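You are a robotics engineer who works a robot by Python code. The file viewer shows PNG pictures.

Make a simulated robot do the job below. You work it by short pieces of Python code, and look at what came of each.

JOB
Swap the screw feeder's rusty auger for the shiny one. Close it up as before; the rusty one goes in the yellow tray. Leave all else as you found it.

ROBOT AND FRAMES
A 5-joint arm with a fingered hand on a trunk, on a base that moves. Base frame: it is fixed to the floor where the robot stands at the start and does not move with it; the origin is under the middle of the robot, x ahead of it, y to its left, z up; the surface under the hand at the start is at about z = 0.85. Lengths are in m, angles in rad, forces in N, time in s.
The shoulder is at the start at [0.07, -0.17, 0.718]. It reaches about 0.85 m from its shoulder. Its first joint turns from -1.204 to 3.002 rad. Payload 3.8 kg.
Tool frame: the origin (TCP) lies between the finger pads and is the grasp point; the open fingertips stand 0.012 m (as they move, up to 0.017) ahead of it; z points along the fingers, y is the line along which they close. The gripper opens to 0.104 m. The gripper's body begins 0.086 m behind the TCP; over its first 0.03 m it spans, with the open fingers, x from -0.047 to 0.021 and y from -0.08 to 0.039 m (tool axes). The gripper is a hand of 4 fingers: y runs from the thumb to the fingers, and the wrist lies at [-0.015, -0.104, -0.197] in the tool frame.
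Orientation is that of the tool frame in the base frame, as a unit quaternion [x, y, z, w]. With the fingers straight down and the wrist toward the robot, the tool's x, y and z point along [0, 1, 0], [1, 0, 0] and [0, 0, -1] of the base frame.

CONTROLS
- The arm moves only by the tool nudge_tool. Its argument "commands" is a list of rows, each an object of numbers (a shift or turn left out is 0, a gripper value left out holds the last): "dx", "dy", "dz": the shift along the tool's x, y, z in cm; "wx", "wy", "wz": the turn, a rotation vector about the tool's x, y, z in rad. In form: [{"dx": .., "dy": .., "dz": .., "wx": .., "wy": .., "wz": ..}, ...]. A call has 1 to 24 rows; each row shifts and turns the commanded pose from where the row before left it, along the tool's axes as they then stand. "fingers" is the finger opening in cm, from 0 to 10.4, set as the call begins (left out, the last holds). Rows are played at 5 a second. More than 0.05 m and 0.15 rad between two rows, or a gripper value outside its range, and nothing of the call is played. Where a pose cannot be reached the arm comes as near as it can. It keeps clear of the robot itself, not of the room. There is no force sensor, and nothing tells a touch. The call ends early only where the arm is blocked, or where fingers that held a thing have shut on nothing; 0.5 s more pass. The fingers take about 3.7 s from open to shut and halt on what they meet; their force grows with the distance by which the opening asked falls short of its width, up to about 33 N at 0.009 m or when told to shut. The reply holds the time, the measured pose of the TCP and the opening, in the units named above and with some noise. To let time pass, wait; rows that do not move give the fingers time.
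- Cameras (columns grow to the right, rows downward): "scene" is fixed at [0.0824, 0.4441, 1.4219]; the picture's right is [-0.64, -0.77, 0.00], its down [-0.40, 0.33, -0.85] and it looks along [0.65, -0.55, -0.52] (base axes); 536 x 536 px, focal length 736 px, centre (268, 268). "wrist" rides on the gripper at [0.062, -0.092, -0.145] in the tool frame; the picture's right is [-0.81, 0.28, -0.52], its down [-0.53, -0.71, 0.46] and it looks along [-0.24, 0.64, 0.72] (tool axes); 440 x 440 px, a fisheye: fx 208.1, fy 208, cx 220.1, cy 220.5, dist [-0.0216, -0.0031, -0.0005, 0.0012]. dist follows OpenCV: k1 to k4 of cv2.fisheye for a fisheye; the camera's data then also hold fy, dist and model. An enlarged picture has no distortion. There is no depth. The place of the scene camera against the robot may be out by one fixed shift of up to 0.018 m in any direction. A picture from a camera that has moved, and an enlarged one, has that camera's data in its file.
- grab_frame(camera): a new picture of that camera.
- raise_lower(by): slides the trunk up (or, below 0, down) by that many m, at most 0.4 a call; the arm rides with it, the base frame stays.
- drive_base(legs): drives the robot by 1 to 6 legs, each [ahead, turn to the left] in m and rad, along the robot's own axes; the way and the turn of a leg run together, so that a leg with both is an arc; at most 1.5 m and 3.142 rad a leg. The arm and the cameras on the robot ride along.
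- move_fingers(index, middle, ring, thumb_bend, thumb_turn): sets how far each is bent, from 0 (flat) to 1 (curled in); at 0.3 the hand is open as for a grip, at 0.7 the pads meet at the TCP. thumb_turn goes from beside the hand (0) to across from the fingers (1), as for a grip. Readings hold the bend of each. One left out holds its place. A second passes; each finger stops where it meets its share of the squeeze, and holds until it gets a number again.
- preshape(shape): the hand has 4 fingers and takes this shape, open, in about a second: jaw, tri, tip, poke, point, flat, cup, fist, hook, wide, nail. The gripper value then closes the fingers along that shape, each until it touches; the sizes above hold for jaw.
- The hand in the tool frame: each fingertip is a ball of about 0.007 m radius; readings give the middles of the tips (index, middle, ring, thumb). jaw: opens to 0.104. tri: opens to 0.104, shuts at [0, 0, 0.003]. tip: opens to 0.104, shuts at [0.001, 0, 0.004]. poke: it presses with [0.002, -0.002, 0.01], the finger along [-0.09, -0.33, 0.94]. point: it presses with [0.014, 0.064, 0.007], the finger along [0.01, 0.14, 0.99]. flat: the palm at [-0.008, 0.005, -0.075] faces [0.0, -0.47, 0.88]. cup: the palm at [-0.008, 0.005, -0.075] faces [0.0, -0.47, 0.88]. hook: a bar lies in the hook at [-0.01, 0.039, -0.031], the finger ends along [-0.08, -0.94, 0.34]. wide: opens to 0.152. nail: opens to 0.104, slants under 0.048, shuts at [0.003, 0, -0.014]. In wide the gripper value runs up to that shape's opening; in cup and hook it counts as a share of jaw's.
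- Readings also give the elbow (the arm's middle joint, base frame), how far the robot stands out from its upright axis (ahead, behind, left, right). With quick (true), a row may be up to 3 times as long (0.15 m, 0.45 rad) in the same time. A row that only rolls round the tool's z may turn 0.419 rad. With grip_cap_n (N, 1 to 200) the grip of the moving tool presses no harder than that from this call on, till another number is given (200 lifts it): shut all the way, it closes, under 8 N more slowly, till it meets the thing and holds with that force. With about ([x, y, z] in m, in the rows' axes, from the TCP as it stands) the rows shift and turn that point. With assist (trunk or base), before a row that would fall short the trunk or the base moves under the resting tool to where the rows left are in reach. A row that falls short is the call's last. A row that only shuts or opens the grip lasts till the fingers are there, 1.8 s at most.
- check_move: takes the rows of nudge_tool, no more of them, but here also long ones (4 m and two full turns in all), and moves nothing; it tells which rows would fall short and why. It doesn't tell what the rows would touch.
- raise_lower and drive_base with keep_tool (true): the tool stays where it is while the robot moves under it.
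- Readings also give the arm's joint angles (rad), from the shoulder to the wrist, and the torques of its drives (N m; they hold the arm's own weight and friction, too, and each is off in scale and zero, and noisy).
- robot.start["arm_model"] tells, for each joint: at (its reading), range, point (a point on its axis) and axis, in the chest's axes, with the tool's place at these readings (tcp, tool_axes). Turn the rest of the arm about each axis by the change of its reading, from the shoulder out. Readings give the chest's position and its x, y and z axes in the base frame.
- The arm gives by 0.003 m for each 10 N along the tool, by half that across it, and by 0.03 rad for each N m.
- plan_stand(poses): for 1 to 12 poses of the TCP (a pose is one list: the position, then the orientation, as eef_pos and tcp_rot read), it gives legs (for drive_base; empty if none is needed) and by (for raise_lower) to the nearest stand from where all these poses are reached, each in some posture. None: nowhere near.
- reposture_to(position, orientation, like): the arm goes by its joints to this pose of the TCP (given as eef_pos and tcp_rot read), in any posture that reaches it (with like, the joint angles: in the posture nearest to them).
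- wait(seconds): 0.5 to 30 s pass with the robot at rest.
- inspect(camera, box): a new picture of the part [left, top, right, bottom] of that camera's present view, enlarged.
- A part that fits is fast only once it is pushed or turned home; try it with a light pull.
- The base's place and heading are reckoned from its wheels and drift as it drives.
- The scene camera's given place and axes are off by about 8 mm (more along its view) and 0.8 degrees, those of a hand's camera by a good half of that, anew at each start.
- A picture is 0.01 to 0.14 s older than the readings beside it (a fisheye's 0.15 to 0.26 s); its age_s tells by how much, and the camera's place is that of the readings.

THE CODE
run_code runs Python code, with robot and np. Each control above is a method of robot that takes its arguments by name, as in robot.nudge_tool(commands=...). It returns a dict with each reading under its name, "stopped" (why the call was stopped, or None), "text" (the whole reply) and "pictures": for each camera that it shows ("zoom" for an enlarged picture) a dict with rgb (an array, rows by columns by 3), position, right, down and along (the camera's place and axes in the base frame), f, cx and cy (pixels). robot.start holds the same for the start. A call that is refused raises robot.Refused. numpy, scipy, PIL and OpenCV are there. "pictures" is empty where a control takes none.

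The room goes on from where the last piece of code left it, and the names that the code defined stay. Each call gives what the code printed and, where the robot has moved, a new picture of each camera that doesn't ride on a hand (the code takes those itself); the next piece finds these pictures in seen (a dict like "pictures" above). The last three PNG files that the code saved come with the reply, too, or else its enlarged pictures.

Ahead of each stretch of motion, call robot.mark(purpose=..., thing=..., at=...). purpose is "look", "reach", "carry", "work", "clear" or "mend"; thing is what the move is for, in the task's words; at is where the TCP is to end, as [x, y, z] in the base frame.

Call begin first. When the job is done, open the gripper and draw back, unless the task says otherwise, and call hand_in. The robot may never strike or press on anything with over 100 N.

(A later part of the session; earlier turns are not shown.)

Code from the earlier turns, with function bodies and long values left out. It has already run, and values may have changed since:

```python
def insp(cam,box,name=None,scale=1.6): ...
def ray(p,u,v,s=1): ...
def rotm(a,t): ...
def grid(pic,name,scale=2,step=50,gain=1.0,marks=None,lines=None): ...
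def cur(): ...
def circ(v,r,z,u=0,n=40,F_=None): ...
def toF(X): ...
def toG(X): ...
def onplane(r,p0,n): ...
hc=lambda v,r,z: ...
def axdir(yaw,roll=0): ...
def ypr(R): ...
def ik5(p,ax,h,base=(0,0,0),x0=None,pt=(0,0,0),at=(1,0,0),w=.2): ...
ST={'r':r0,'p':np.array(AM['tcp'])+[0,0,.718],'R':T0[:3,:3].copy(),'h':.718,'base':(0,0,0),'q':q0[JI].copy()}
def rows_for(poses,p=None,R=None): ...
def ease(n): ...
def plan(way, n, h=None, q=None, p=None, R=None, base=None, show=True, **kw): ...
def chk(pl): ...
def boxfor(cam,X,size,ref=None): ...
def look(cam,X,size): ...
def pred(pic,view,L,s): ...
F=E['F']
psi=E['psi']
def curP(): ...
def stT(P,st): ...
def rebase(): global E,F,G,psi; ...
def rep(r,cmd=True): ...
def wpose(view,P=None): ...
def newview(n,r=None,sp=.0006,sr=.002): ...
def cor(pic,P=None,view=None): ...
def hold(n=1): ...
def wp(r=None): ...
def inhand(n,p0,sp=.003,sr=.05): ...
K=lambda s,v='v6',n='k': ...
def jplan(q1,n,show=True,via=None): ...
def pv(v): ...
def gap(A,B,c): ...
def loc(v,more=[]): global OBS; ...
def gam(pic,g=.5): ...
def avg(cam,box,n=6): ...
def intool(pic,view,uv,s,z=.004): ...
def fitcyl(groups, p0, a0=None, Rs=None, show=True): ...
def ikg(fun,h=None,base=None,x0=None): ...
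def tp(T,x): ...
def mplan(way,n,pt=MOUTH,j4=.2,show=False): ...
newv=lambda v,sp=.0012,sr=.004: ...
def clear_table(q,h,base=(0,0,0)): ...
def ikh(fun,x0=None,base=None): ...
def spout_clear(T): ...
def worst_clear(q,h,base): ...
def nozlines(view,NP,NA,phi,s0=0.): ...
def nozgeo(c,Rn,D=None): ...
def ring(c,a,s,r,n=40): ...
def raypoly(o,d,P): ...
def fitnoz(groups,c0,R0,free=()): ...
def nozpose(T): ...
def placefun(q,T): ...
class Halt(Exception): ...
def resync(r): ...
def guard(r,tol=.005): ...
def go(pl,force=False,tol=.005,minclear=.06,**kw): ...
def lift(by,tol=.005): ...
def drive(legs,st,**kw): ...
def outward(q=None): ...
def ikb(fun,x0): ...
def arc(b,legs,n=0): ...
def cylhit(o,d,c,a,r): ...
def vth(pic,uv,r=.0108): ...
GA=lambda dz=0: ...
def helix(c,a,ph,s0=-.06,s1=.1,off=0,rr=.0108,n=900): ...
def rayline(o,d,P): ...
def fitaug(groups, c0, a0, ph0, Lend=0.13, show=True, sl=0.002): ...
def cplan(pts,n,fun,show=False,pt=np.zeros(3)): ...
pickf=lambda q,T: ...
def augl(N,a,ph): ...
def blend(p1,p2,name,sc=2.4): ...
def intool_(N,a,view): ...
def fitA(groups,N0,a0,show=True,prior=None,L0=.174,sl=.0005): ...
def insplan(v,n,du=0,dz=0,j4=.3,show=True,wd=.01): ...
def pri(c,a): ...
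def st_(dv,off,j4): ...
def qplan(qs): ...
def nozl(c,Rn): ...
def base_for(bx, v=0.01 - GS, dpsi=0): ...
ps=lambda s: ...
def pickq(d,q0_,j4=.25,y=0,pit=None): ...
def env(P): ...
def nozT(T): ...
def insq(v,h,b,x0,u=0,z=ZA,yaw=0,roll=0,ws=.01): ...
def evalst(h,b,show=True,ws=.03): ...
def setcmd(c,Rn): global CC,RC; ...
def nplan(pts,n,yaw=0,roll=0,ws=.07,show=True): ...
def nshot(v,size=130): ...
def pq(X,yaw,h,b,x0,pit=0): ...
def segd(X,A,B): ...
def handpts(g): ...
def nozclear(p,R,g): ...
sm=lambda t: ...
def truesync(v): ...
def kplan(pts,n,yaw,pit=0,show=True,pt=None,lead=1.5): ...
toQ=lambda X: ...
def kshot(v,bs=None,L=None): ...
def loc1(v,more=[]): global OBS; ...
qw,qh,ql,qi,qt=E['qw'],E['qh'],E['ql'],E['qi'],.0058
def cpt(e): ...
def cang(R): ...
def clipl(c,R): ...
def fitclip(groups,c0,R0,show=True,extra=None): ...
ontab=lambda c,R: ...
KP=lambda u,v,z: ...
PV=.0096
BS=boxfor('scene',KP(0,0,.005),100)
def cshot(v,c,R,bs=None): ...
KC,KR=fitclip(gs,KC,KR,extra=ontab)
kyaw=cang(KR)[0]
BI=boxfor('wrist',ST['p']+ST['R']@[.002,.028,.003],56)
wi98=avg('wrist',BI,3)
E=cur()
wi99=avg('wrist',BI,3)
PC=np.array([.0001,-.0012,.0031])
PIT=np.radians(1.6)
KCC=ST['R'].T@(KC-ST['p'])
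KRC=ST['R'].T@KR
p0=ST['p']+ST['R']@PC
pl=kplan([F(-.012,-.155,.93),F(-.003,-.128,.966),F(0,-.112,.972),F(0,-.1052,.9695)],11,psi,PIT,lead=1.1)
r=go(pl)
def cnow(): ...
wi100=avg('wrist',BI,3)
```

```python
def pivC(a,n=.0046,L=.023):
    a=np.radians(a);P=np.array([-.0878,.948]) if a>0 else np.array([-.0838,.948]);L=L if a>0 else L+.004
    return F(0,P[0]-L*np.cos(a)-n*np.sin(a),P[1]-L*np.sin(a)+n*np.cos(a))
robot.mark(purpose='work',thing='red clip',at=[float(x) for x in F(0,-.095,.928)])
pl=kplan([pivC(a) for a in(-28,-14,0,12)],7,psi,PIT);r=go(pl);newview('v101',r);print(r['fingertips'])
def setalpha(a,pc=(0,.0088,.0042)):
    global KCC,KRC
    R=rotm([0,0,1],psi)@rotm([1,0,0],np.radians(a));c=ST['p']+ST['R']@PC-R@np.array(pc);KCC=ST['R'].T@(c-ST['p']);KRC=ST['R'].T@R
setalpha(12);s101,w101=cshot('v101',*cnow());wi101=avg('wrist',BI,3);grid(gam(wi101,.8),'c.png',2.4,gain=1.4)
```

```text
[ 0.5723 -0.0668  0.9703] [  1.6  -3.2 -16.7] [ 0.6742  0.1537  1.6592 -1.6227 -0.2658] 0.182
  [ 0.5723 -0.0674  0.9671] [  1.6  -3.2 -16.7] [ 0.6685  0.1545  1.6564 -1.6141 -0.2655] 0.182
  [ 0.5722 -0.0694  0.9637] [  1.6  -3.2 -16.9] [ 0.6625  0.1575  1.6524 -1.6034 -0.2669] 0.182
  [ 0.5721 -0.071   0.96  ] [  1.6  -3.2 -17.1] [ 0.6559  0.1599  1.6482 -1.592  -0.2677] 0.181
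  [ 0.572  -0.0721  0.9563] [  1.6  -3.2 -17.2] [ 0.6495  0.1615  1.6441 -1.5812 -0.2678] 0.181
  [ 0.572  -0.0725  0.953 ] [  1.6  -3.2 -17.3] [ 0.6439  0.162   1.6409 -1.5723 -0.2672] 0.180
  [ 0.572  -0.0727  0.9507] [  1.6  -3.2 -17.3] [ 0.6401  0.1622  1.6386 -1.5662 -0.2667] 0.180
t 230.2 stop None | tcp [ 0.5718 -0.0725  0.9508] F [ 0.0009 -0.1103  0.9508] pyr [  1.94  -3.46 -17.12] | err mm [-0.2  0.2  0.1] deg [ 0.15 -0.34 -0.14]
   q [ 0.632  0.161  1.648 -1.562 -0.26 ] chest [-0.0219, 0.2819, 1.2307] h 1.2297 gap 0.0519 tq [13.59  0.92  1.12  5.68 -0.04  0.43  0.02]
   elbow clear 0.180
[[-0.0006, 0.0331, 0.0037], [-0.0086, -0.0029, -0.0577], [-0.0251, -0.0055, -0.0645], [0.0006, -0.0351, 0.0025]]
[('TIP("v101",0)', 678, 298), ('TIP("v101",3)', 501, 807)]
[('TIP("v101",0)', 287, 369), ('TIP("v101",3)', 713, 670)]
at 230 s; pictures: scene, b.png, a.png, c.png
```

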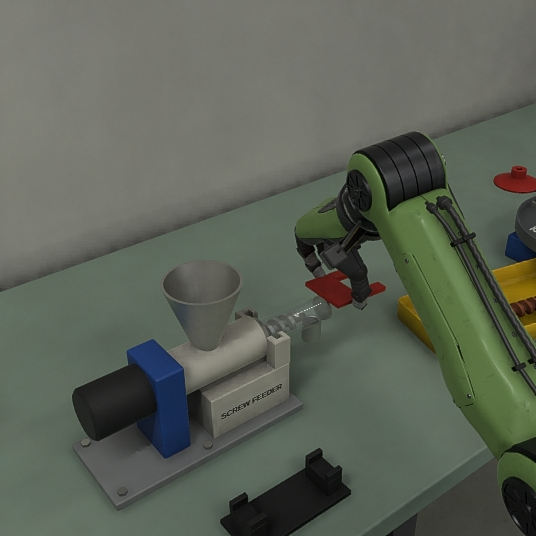

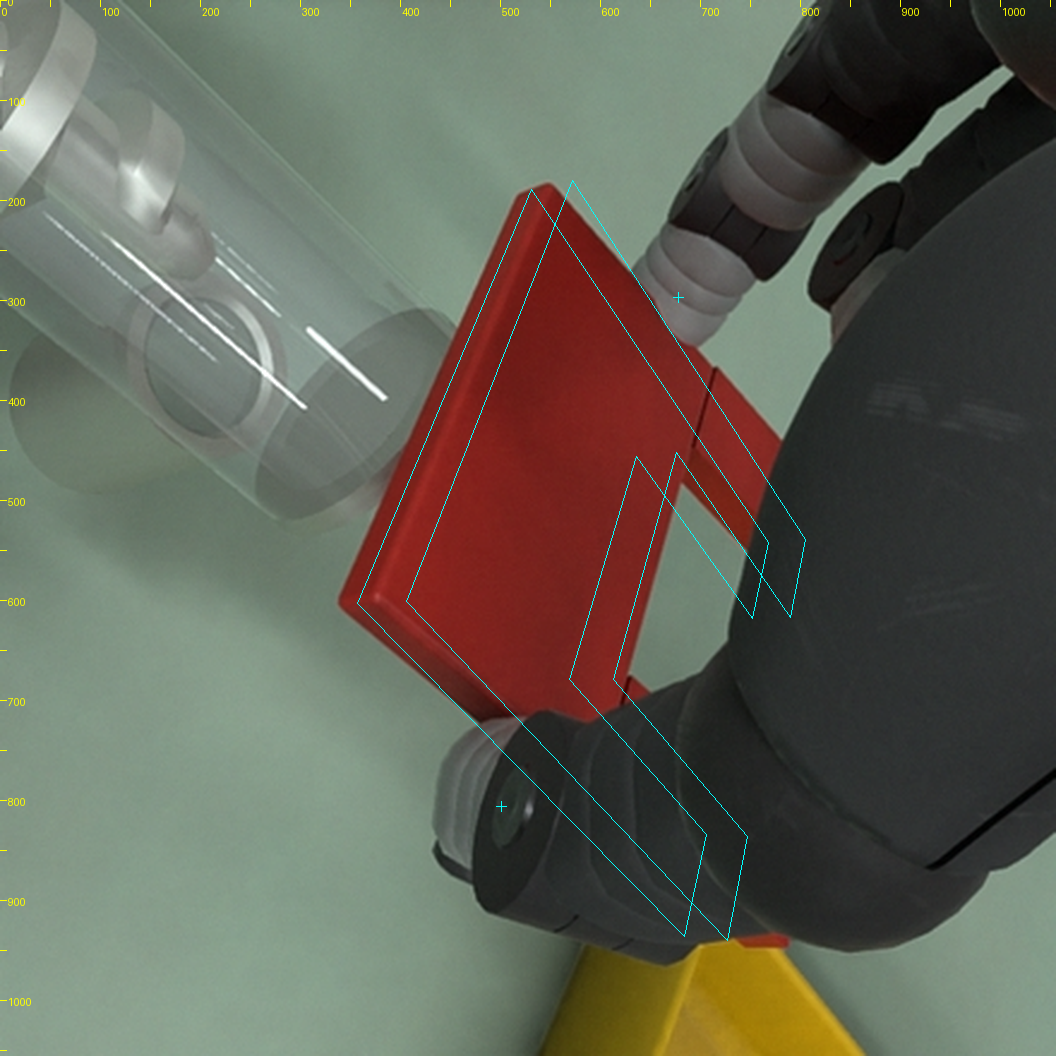

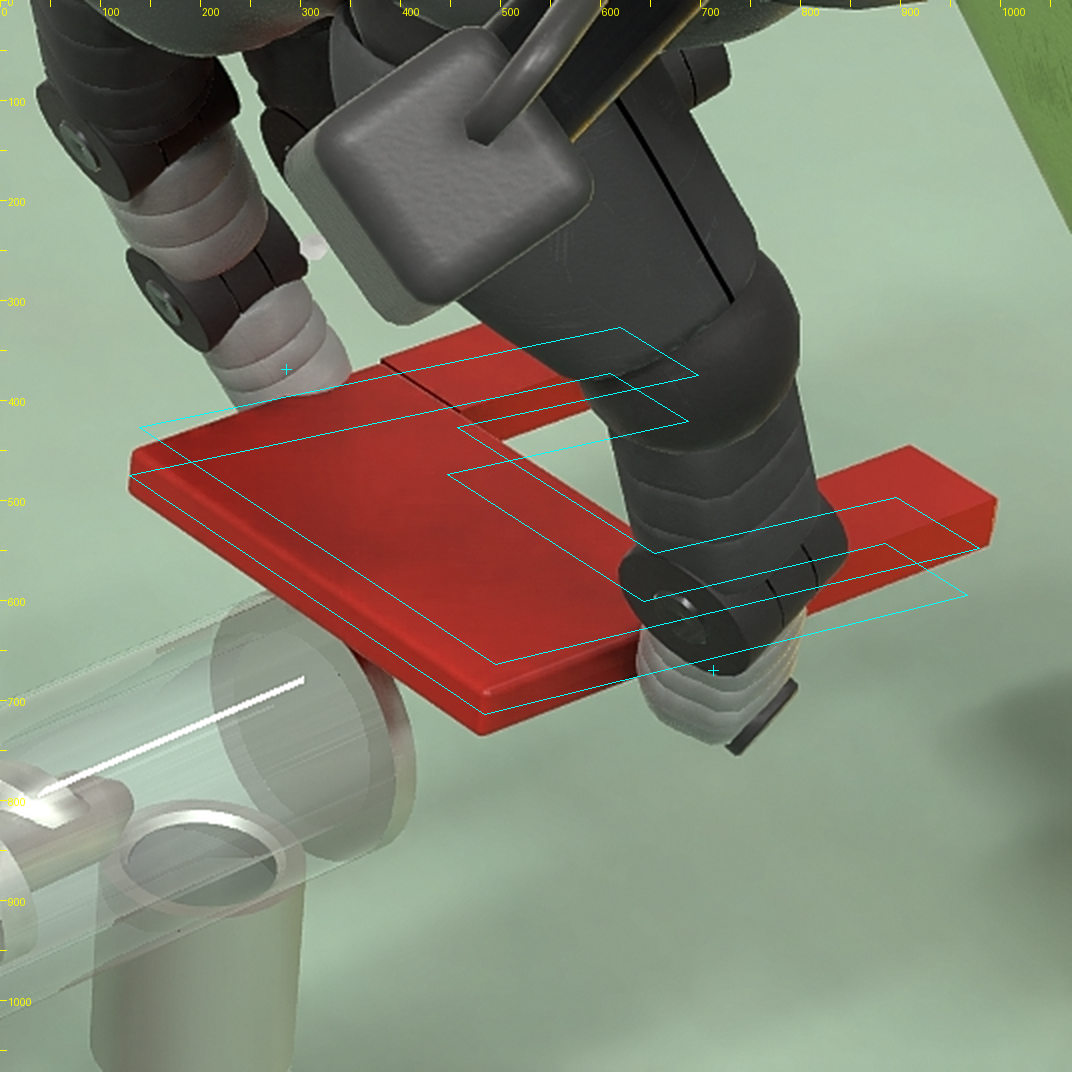

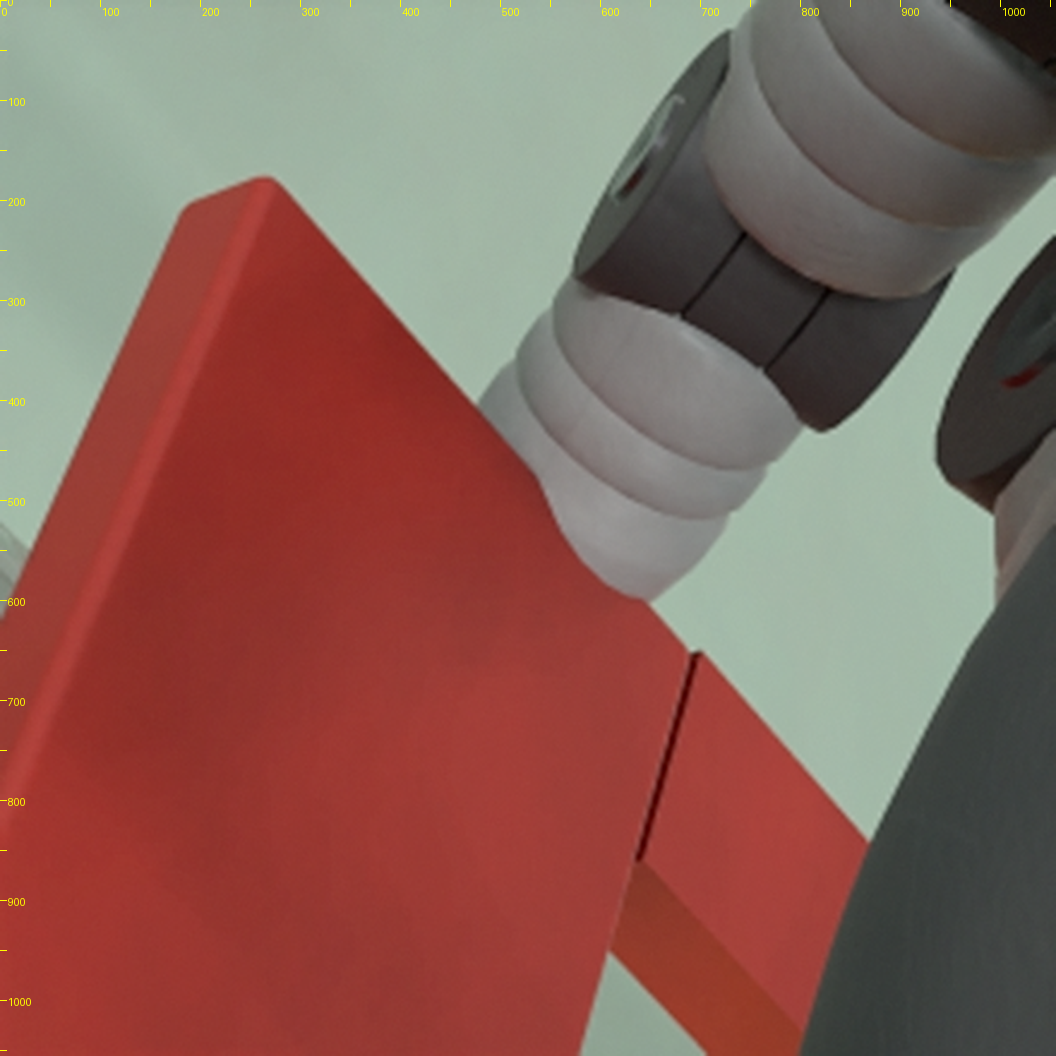

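```python
c,R=cnow();print(toF(c),np.degrees(cang(R)))
s102,w102=cshot('v101',c,R)
```

```text
[-0.     -0.119   0.9418] [-3.2199  0.     12.    ]
[('TIP("v101",0)', 678, 298), ('TIP("v101",3)', 501, 807)]
[('TIP("v101",0)', 287, 369), ('TIP("v101",3)', 713, 670)]
at 230 s; pictures: b.png, a.png
```

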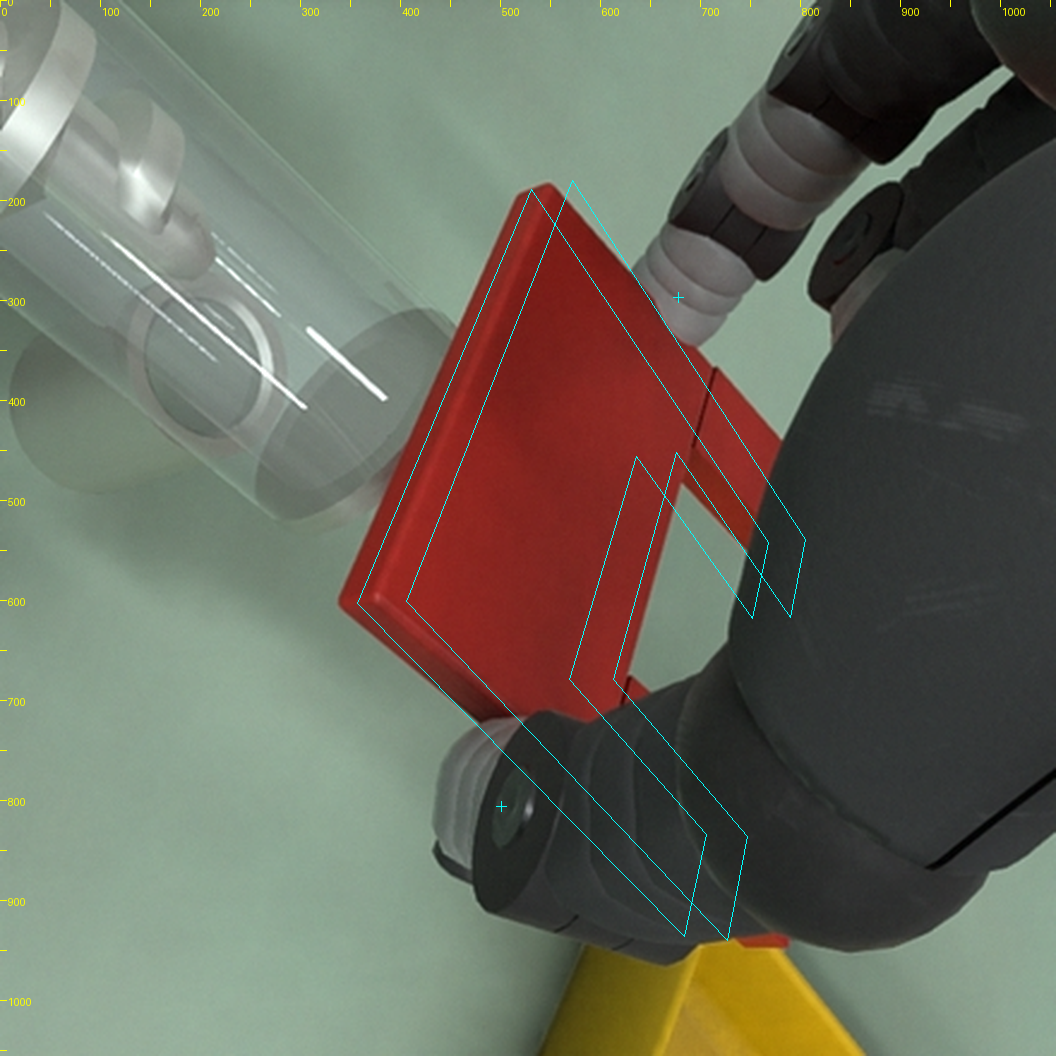

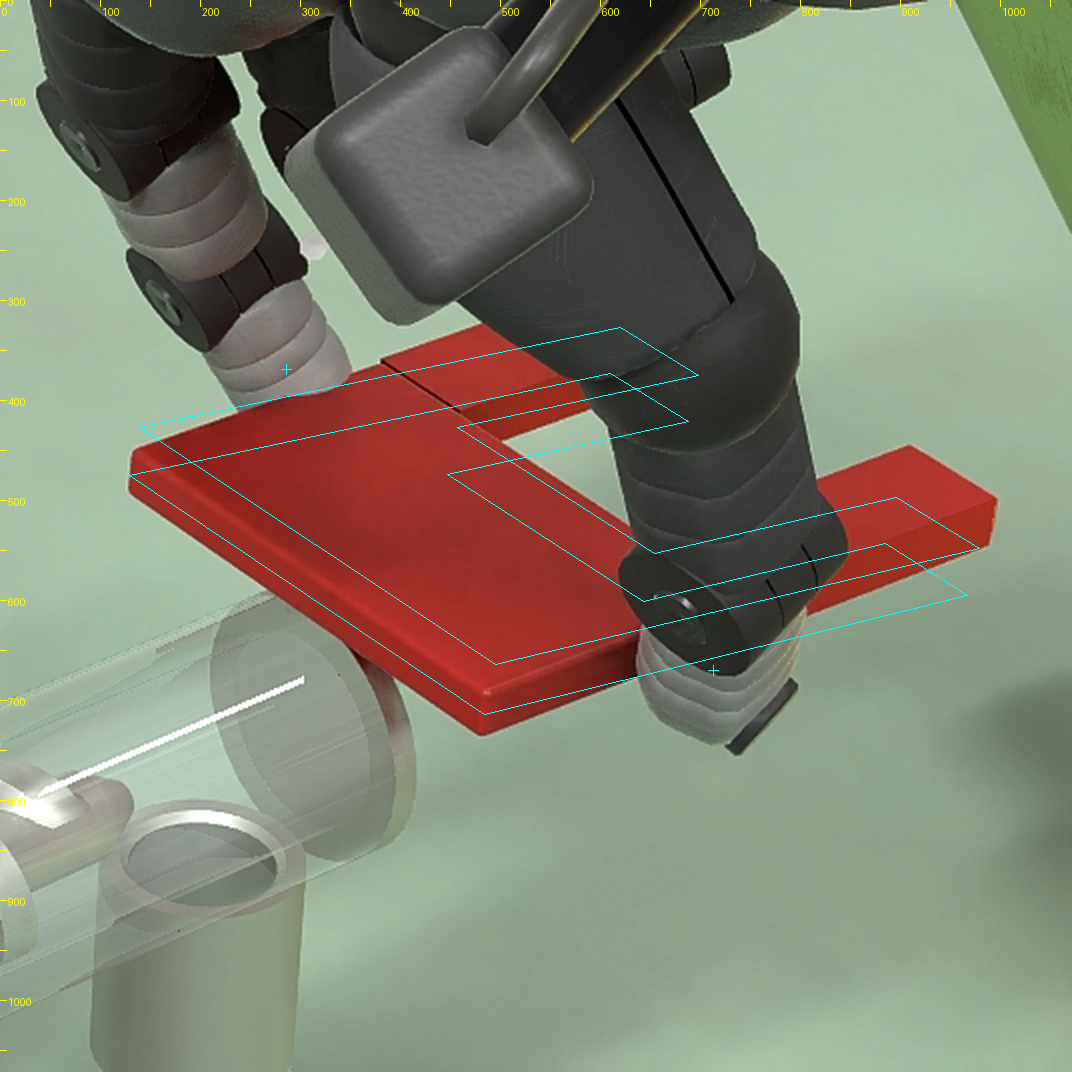

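```python
c1,R1=fitclip([(s102,'v101',2,[('Q(qw,qh)',133,452),('Q(qw,qh,0)',128,492),('Q(-qw,qh)',485,694),('Q(-qw,qh,0)',481,737),('Q(qw,0)',381,359),('Q(-qi,-ql)',908,446),('Q(-qw,-ql)',997,498),('Q(-qw,-ql,0)',989,545)]),
 (w102,'v101',2.4,[('Q(qw,qh)',551,184),('Q(-qw,qh)',376,597),('Q(-qw,qh,0)',337,603),('Q(qw,0)',716,368),('Q(qi,0)',681,483),('Q(-qi,0)',629,677)])],c,R)
pc=ST['p']+ST['R']@PC
print('pinch in clip frame',R1.T@(pc-c1), 'F',toF(pc))
print('cap edge in clip',R1.T@(F(0,-.0878,.948)-c1))
for a in (12,25,40,55,70,80,88): print(a,toF(pivC(a)))
```

```text
clip [ 0.5701 -0.0817  0.9438] F [-0.0003 -0.1195  0.9438] yaw,side,alpha [-3.9  0.4  4.2] sd [0.5 0.5 0.5] [0.3 0.4 0.2] res [  2.  -3.   2.   3.  -1.  -2.  -2.   2.   3.   2.  -0.  -1.  -7.  -1.  -6.  -2.   3.  -0.   1.   1.  -2.   1.  -4.   5.   8. -32.  -5.   1.]
pinch in clip frame [0.0002 0.0086 0.0033] F [-0.     -0.1113  0.9477]
cap edge in clip [-0.      0.032   0.0019]
12 [-0.     -0.1113  0.9477]
25 [-0.     -0.1106  0.9424]
40 [-0.     -0.1084  0.9367]
55 [-0.     -0.1048  0.9318]
70 [ 0.    -0.1    0.928]
80 [-0.     -0.0963  0.9261]
88 [ 0.     -0.0932  0.9252]
at 230 s; pictures: none, as the robot has not moved
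```

```python
def pivD(a,n=.0035,L=.0225,P=(-.0875,.9463)):
    a=np.radians(a);return F(0,P[0]-L*np.cos(a)-n*np.sin(a),P[1]-L*np.sin(a)+n*np.cos(a))
print(toF(pivD(4.2)))
pl=kplan([pivD(a) for a in(15,27,39,51,62)],10,psi,PIT)
robot.mark(purpose='work',thing='red clip',at=[float(x) for x in pl['poses'][-1][0]])
r=go(pl);newview('v103',r)
setalpha(62,(0,.0086,.0033));c,R=cnow();s103,w103=cshot('v103',c,R)
```

```text
[ 0.     -0.1102  0.9481]
  [ 0.572  -0.0723  0.9493] [  1.6  -3.2 -17.2] [ 0.6377  0.1614  1.6376 -1.5631 -0.2658] 0.180
  [ 0.572  -0.0718  0.9474] [  1.6  -3.2 -17.1] [ 0.6345  0.1604  1.6362 -1.5587 -0.2645] 0.179
  [ 0.5721 -0.0712  0.9451] [  1.6  -3.2 -17.1] [ 0.6306  0.1594  1.6342 -1.5533 -0.2631] 0.179
  [ 0.5721 -0.0707  0.9425] [  1.6  -3.2 -17. ] [ 0.6263  0.1583  1.632  -1.5471 -0.2615] 0.178
  [ 0.5721 -0.0696  0.9399] [  1.6  -3.2 -16.8] [ 0.6221  0.1564  1.6301 -1.5416 -0.2594] 0.178
  [ 0.5722 -0.0683  0.9374] [  1.6  -3.2 -16.7] [ 0.618   0.1542  1.6284 -1.5364 -0.2571] 0.177
  [ 0.5723 -0.0668  0.9352] [  1.6  -3.2 -16.5] [ 0.6145  0.1515  1.6272 -1.5324 -0.2546] 0.177
  [ 0.5724 -0.0652  0.9334] [  1.6  -3.2 -16.3] [ 0.6115  0.1489  1.6263 -1.5293 -0.2522] 0.176
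  [ 0.5725 -0.0638  0.9321] [  1.6  -3.2 -16.1] [ 0.6093  0.1465  1.6259 -1.5274 -0.2501] 0.176
  [ 0.5725 -0.0627  0.9311] [  1.6  -3.2 -15.9] [ 0.6077  0.1447  1.6256 -1.5259 -0.2486] 0.175
t 232.6 stop None | tcp [ 0.5721 -0.0626  0.9318] F [ 0.0007 -0.1004  0.9318] pyr [  2.03  -3.2  -15.96] | err mm [-0.4  0.1  0.7] deg [-0.05 -0.41  0.14]
   q [ 0.6    0.143  1.632 -1.517 -0.248] chest [-0.0219, 0.2817, 1.2307] h 1.2297 gap 0.0517 tq [14.87  1.5   0.72  6.   -0.04  0.35  0.02]
   elbow clear 0.175
[('TIP("v103",0)', 678, 298), ('TIP("v103",3)', 501, 807)]
[('TIP("v103",0)', 332, 319), ('TIP("v103",3)', 754, 628)]
at 233 s; pictures: scene, b.png, a.png
```

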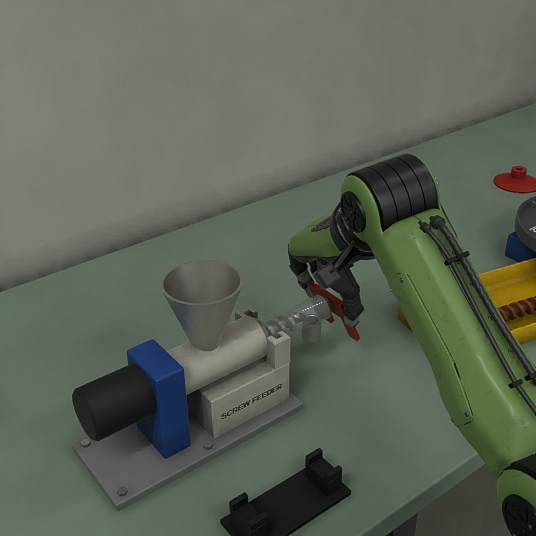

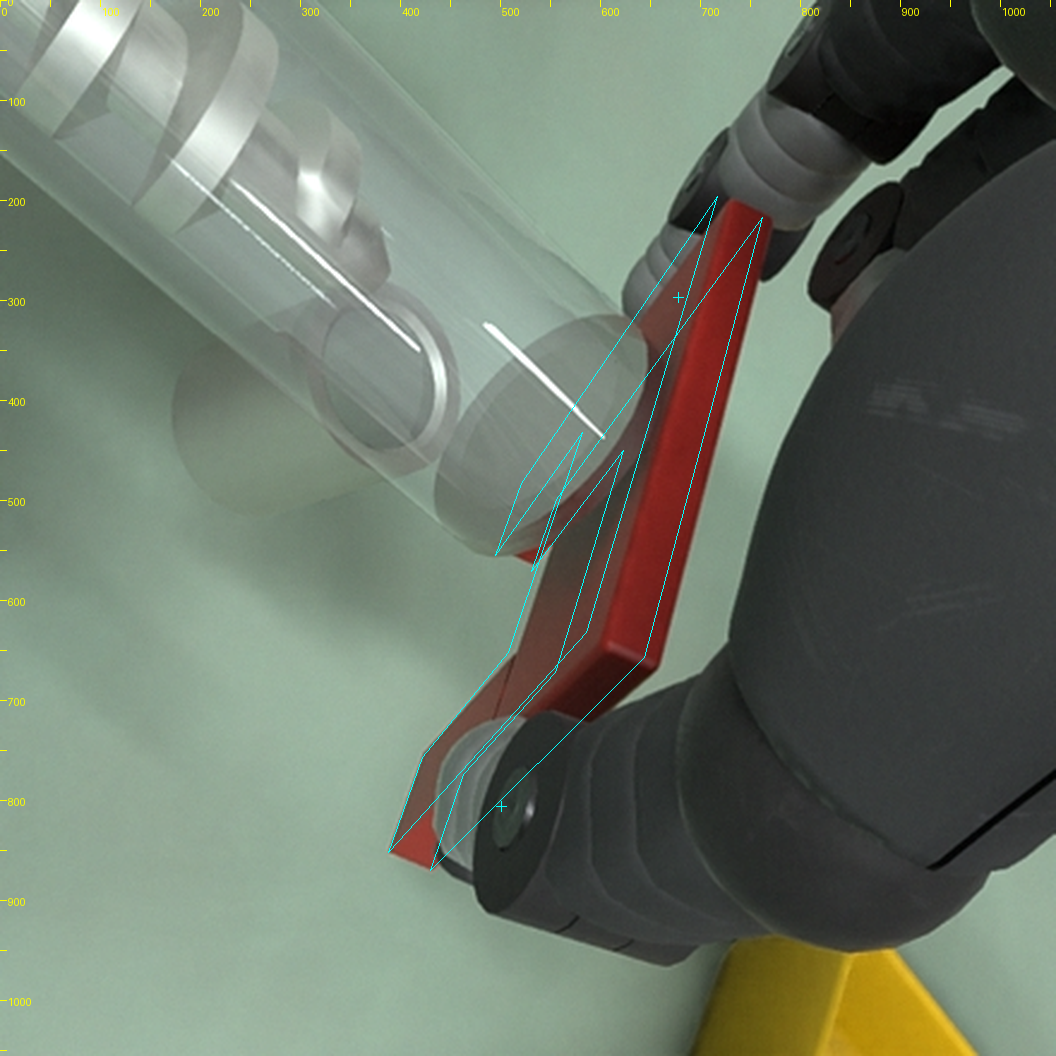

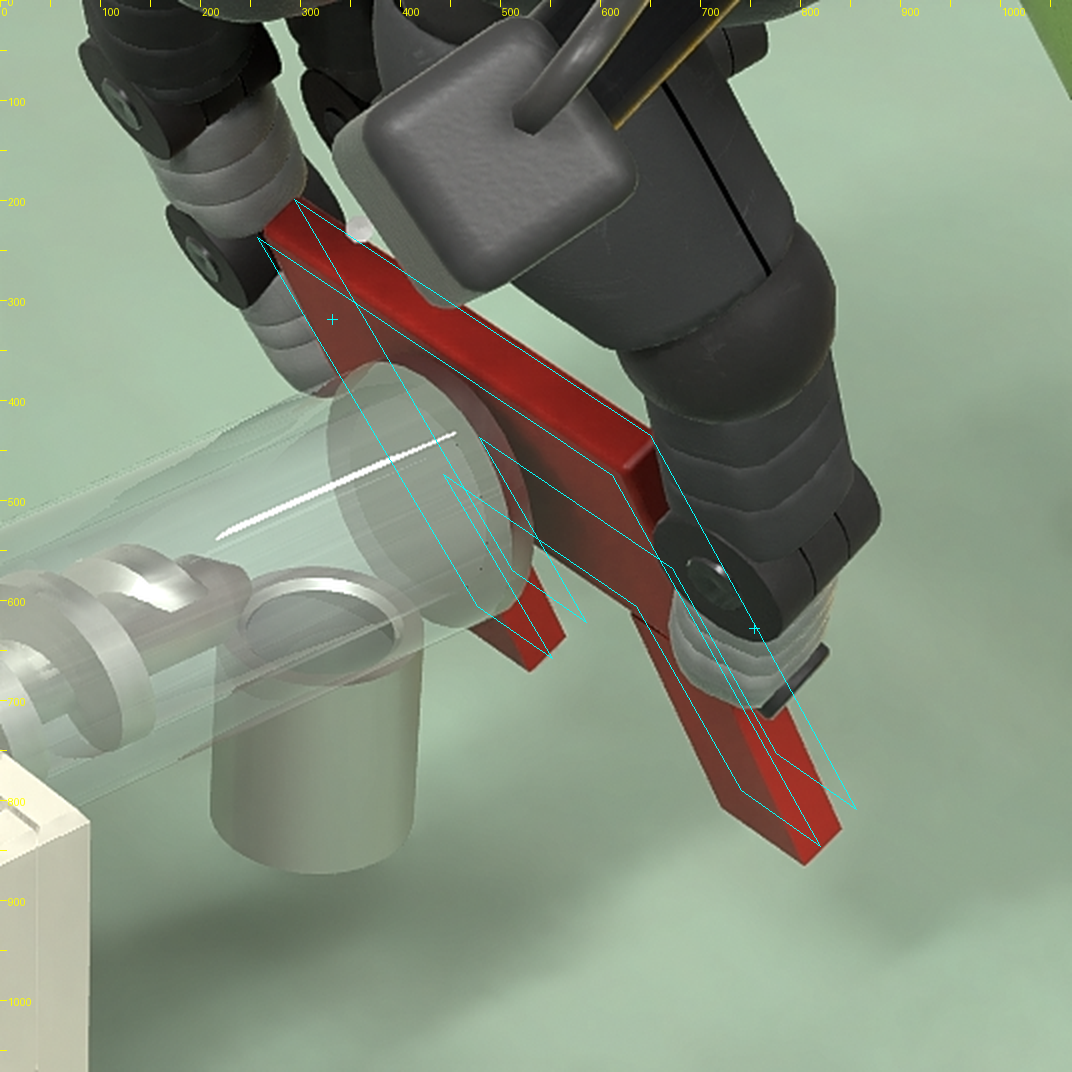

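```python
c1,R1=fitclip([(s103,'v103',2,[('Q(qw,qh,0)',264,229),('Q(-qw,qh,0)',625,471),('Q(-qw,-ql,0)',804,866),('Q(-qw,-ql)',841,830),('Q(-qi,-ql,0)',722,808),('Q(qi,-ql,0)',530,671),('Q(qi,-ql)',565,637),('Q(-qi,0,0)',631,614)]),
 (w103,'v103',2.4,[('Q(qw,qh,0)',728,196),('Q(qw,qh)',774,216),('Q(-qw,qh,0)',607,645),('Q(-qw,qh)',658,669),('Q(-qw,-ql,0)',388,852),('Q(-qw,-ql)',429,870),('Q(-qi,-ql,0)',422,750),('Q(-qi,0,0)',515,654)])],c,R)
pc=ST['p']+ST['R']@PC
print('pinch in clip frame',R1.T@(pc-c1), 'F',toF(pc))
print('cap edge in clip',R1.T@(F(0,-.0875,.9463)-c1))
KCC=ST['R'].T@(c1-ST['p']);KRC=ST['R'].T@R1
for z in (1.005,.99,.975,.9605):
    pl=kplan([F(0,0,z)],3,psi,PIT,show=False);p_,R_=pl['poses'][-1];print(z,np.degrees(ypr(R_)).round(1),np.degrees(cang(R_@KRC)).round(1),pl['q'],pl['e'])
```

```text
clip [ 0.5706 -0.063   0.9198] F [-0.0008 -0.1008  0.9198] yaw,side,alpha [-2.3  0.1 65.1] sd [0.5 0.6 0.6] [0.2 0.3 0.2] res [ -0.  -1.   1.  -7.   1.  -7.  -0.  -7.   2.  -5.   2.   1.   2.  -0.   2.  -7.  -2.   1.  -3.   4.  -5.  -0.   1.   2. -17.  -6. -16.  -7. -16.  -1. -10.
  -2.]
pinch in clip frame [0.0008 0.0074 0.0038] F [-0.     -0.1012  0.9281]
cap edge in clip [ 0.001   0.0297 -0.0009]
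1.005 [ 1.6 -3.2 -3.5] [-2.4  0.3 77.5] [ 0.7426 -0.0221  1.7257 -1.7926 -0.1242] 9.720905566612537e-09
0.99 [ 1.6 -3.2 -3.5] [-2.4  0.3 77.5] [ 0.7118 -0.022   1.7204 -1.7564 -0.1249] 1.0450254647742518e-08
0.975 [ 1.6 -3.2 -3.5] [-2.4  0.3 77.5] [ 0.6821 -0.0219  1.7128 -1.7191 -0.1256] 1.0441596455523783e-08
0.9605 [ 1.6 -3.2 -3.5] [-2.4  0.3 77.5] [ 0.6546 -0.0218  1.7032 -1.6821 -0.1263] 3.5364393431019936e-08
at 233 s; pictures: none, as the robot has not moved
```

```python
print(r['text'])
wi=insp('wrist',BI);grid(cor(wi),'b.png',2.4,gain=2.2)
s_=avg('scene',boxfor('scene',ST['p']+ST['R']@np.array([-.005,.02,-.025]),70));grid(cor(s_),'a.png',2,gain=2.6)
```

```text
time_s: 232.6
eef_pos: [0.5661, -0.0702, 0.9318]
tcp_rot: [0.719, 0.681, -0.089, 0.108]
finger_gap: 0.0517
shape: tip
bend: [0.5, 1.0, 1.0, 0.5, 1.0]
fingertips: [[-0.0006, 0.0331, 0.0037], [-0.0086, -0.0029, -0.0577], [-0.0251, -0.0055, -0.0645], [0.0006, -0.0351, 0.0025]]
joint angles: [0.6, 0.143, 0.0, 1.632, 0.0, -1.517, -0.248]
joint torques: [14.87, 1.5, 0.72, 6.0, -0.04, 0.35, 0.02]
elbow: [0.2193, 0.0176, 0.9703]
joints allow a turn about the tool's z of: [0.0, 0.0]
trunk travel left (down, up): [-0.684, 0.256]
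robot x, y, heading: [-0.0249, 0.2826, -0.172]
stands out: [0.692, 0.272, 0.309, 0.309]
chest position: [-0.0219, 0.2817, 1.2307]
chest axes: [[0.9852, -0.1715, 0.0], [0.1715, 0.9852, 0.0003], [-0.0001, -0.0003, 1.0]]
at 233 s; pictures: b.png, a.png
```

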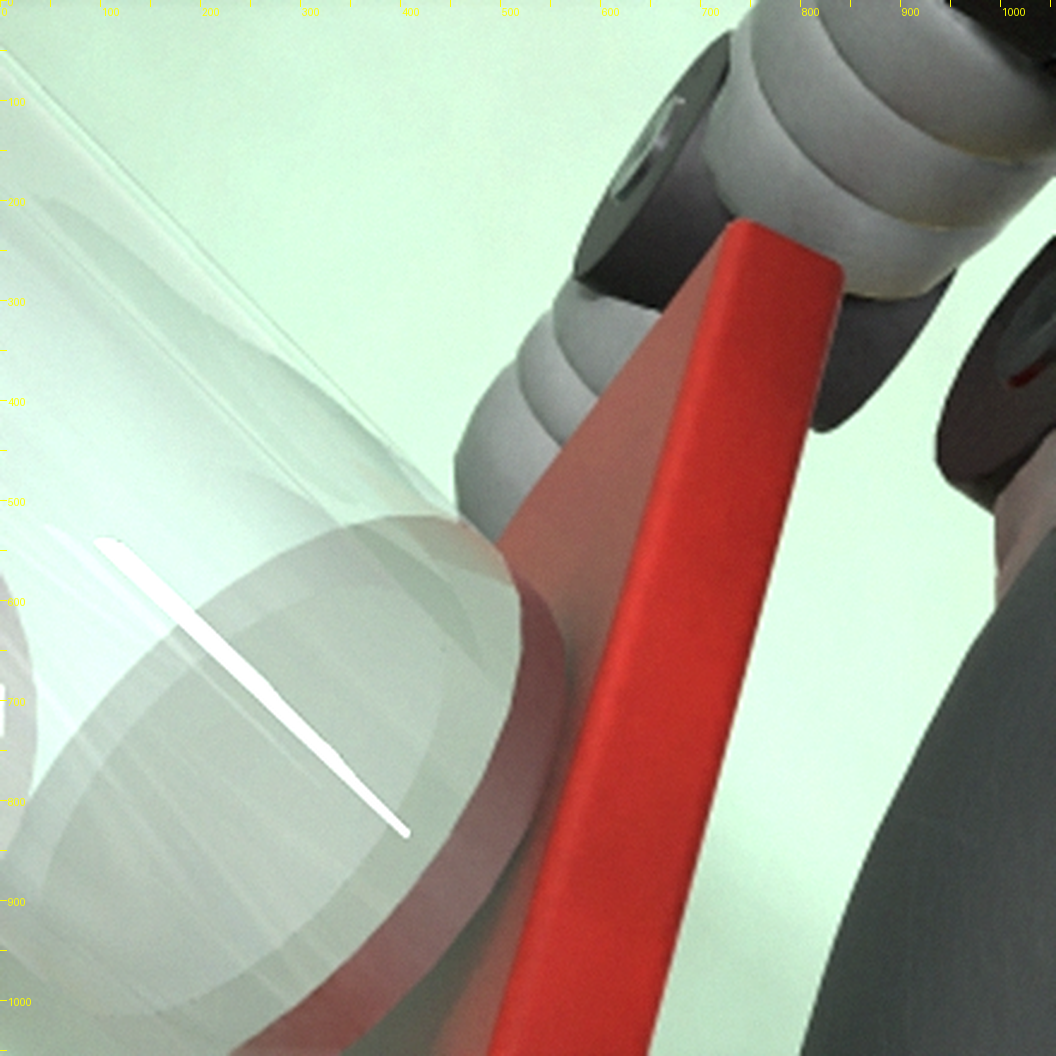

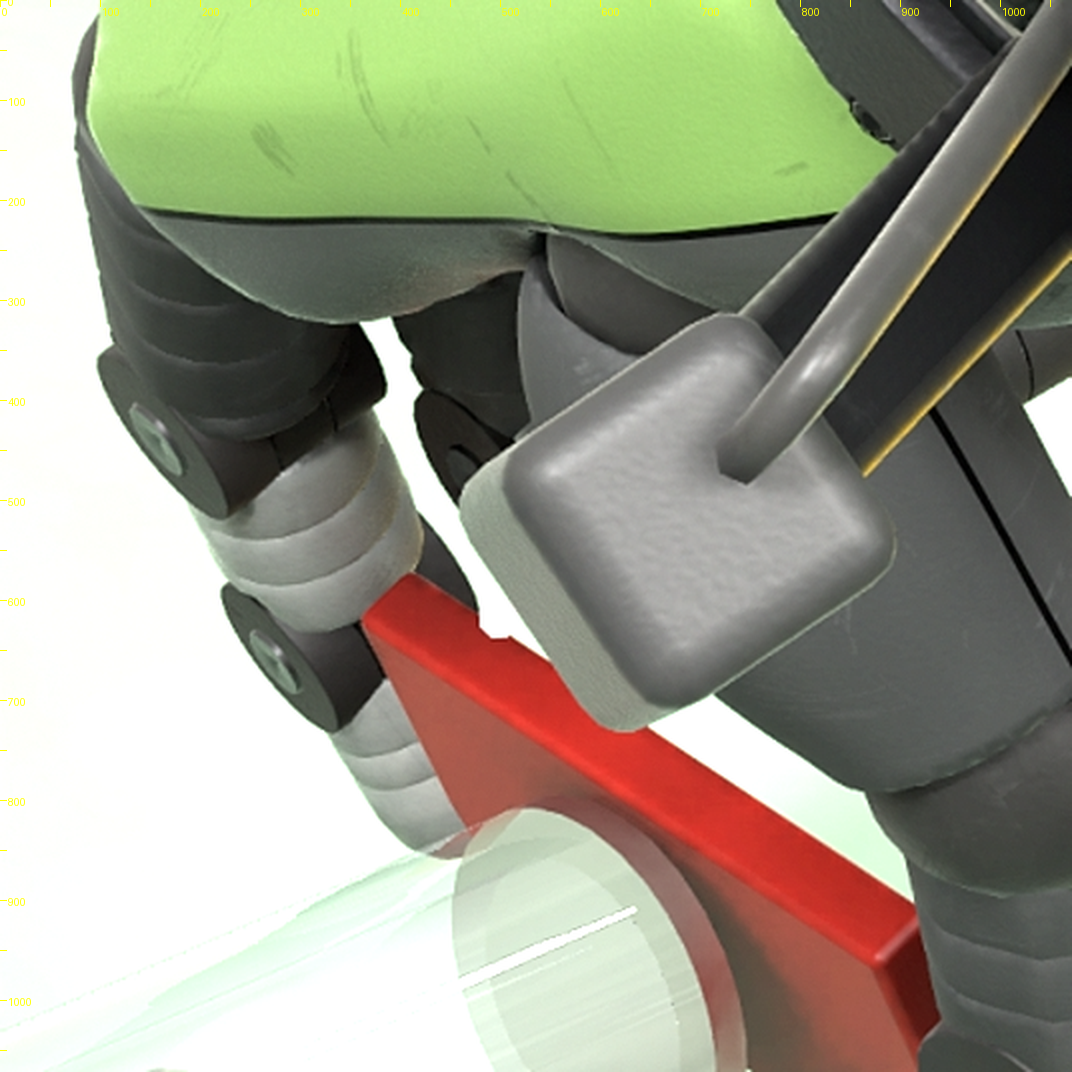

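```python
C=cor(w103);o,d=ray(C,848,240,2.4)
o_=ST['R'].T@(o-ST['p']);d_=ST['R'].T@d
for x in (0,-.002,-.004,-.006): print(x,o_+d_*(x-o_[0])/d_[0])
o2,d2=ray(cor(s_),468,472,2);o2=ST['R'].T@(o2-ST['p']);d2=ST['R'].T@d2
for x in (0,-.002,-.004,-.006): print(x,o2+d2*(x-o2[0])/d2[0])
for e in ('Q(qw,qh)','Q(qw,qh,0)','Q(-qw,qh)'): print(e,KCC+KRC@cpt(e))
```

```text
0 [ 0.      0.018  -0.0371]
-0.002 [-0.002   0.0216 -0.0338]
-0.004 [-0.004   0.0252 -0.0305]
-0.006 [-0.006   0.0288 -0.0271]
0 [ 0.      0.0212 -0.0359]
-0.002 [-0.002   0.0244 -0.0323]
-0.004 [-0.004   0.0276 -0.0288]
-0.006 [-0.006   0.0308 -0.0253]
Q(qw,qh) [ 0.0029  0.0271 -0.0245]
Q(qw,qh,0) [ 0.0086  0.027  -0.0236]
Q(-qw,qh) [ 0.0021 -0.0299 -0.0257]
at 233 s; pictures: none, as the robot has not moved
```

```python
kw=dict(n=.004,L=.0219,P=(-.0885,.9463))
print(toF(pivD(65.1,**kw)),toF(pivD(77.3,**kw)))
pl=kplan([pivD(71,**kw),pivD(77.3,**kw)],4,psi,PIT,show=False)
robot.mark(purpose='work',thing='red clip',at=[float(x) for x in pl['poses'][-1][0]])
r=go(pl);newview('v104',r)
setalpha(77.3,(0,.0072,.004));c,R=cnow();s104,w104=cshot('v104',c,R)
pl=kplan([F(0,-.0985,.945),F(0,-.095,.972),F(0,-.078,.995),F(0,-.045,1.005),F(0,-.015,1.005),F(0,-.001,1.002)],14,psi,PIT)
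for p_,R_ in pl['poses']:
    cc,RR=p_+R_@KCC,R_@KRC;print(toF(cc+RR@np.array([0,-.039,.003])).round(4),toF(cc).round(4),(RR.T@(F(0,-.0885,.9475)-cc)).round(4),np.degrees(cang(RR)).round(1))
```

```text
[ 0.     -0.1013  0.9281] [-0.     -0.0972  0.9258]
t 233.6 stop None | tcp [ 0.5725 -0.0591  0.9277] F [ 0.0009 -0.0968  0.9277] pyr [  1.75  -3.07 -15.56] | err mm [-0.2 -0.3 -1.2] deg [-0.12 -0.14  0.19]
   q [ 0.6    0.138  1.627 -1.52  -0.246] chest [-0.0218, 0.2817, 1.2307] h 1.2297 gap 0.0517 tq [14.57  0.31  0.85  5.88 -0.06  0.4   0.04]
   elbow clear 0.174
[('TIP("v104",0)', 678, 298), ('TIP("v104",3)', 501, 807)]
[('TIP("v104",0)', 359, 329), ('TIP("v104",3)', 780, 638)]
  [ 0.5727 -0.0592  0.9355] [  1.6  -3.2 -15.5] [ 0.6145  0.1394  1.6329 -1.5412 -0.2458] 0.176
  [ 0.5727 -0.0598  0.9441] [  1.6  -3.2 -15.7] [ 0.6286  0.1408  1.6415 -1.5633 -0.2489] 0.178
  [ 0.5727 -0.0592  0.9543] [  1.6  -3.2 -15.7] [ 0.6459  0.1405  1.6515 -1.5906 -0.2513] 0.179
  [ 0.5728 -0.0578  0.9659] [  1.6  -3.2 -15.5] [ 0.6663  0.1387  1.6621 -1.6218 -0.2528] 0.181
  [ 0.573  -0.0545  0.9778] [  1.6  -3.2 -15.2] [ 0.6882  0.1339  1.6725 -1.6551 -0.252 ] 0.181
  [ 0.5734 -0.0467  0.9886] [  1.6  -3.2 -14.2] [ 0.7087  0.1212  1.6834 -1.6896 -0.2443] 0.181
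  [ 0.5739 -0.0379  0.9986] [  1.6  -3.2 -13.1] [ 0.7286  0.1069  1.6929 -1.7223 -0.2345] 0.182
  [ 0.5747 -0.025   1.0026] [  1.6  -3.2 -11.5] [ 0.7364  0.0852  1.7011 -1.7433 -0.2167] 0.181
  [ 0.5754 -0.0123  1.0065] [ 1.6 -3.2 -9.9] [ 0.7439  0.0637  1.7082 -1.7624 -0.1987] 0.181
  [0.5761 0.     1.0081] [ 1.6 -3.2 -8.3] [ 0.7466  0.0427  1.7137 -1.7746 -0.1806] 0.180
  [0.5767 0.0116 1.0081] [ 1.6 -3.2 -6.8] [ 0.7457  0.0229  1.7179 -1.7814 -0.1633] 0.179
  [0.5773 0.0218 1.0081] [ 1.6 -3.2 -5.5] [ 0.7447  0.0053  1.7213 -1.7864 -0.1479] 0.179
  [0.5778 0.0302 1.0065] [ 1.6 -3.2 -4.5] [ 0.7403 -0.0092  1.7233 -1.7861 -0.1353] 0.178
  [0.5781 0.0366 1.0051] [ 1.6 -3.2 -3.6] [ 0.7365 -0.0203  1.7246 -1.7851 -0.1258] 0.178
[ 0.     -0.1069  0.8871] [ 0.     -0.0954  0.9245] [-0.      0.0239 -0.0016] [-3.2 -0.  77.2]
[-0.     -0.1076  0.8958] [-0.     -0.0959  0.9331] [ 0.      0.0157 -0.004 ] [-3.2 -0.  77.1]
[-0.    -0.107  0.906] [-0.     -0.0954  0.9434] [ 0.      0.0056 -0.0058] [-3.2 -0.  77.1]
[-0.     -0.1054  0.9176] [-0.     -0.0939  0.9549] [ 0.     -0.0061 -0.0069] [-3.2 -0.  77.2]
[-0.     -0.1019  0.9294] [-0.     -0.0906  0.9669] [ 0.     -0.0185 -0.0062] [-3.2 -0.  77.6]
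[-0.     -0.0932  0.94  ] [-0.     -0.0825  0.9777] [ 0.     -0.0307 -0.0001] [-3.2 -0.  78.5]
[-0.     -0.0836  0.9499] [-0.     -0.0736  0.9877] [ 0.     -0.0423  0.0074] [-3.2 -0.  79.6]
[-0.     -0.0692  0.9537] [-0.     -0.0603  0.9918] [ 0.     -0.0481  0.0212] [-3.2 -0.  81.3]
[-0.     -0.0551  0.9574] [-0.     -0.0473  0.9957] [ 0.     -0.053   0.0349] [-3.2 -0.  82.9]
[-0.     -0.0414  0.9589] [-0.     -0.0346  0.9974] [ 0.     -0.0549  0.0488] [-3.2 -0.  84.4]
[-0.     -0.0286  0.9588] [-0.     -0.0228  0.9975] [ 0.     -0.0546  0.062 ] [-3.2 -0.  85.9]
[-0.     -0.0172  0.9588] [-0.     -0.0123  0.9976] [-0.     -0.0538  0.0737] [-3.2 -0.  87.2]
[-0.     -0.0079  0.9572] [-0.     -0.0037  0.9961] [-0.     -0.0511  0.0833] [-3.2 -0.  88.3]
[-0.     -0.0007  0.9558] [-0.      0.0029  0.9947] [-0.     -0.0487  0.0906] [-3.2 -0.  89.1]
at 234 s; pictures: scene, b.png, a.png
```

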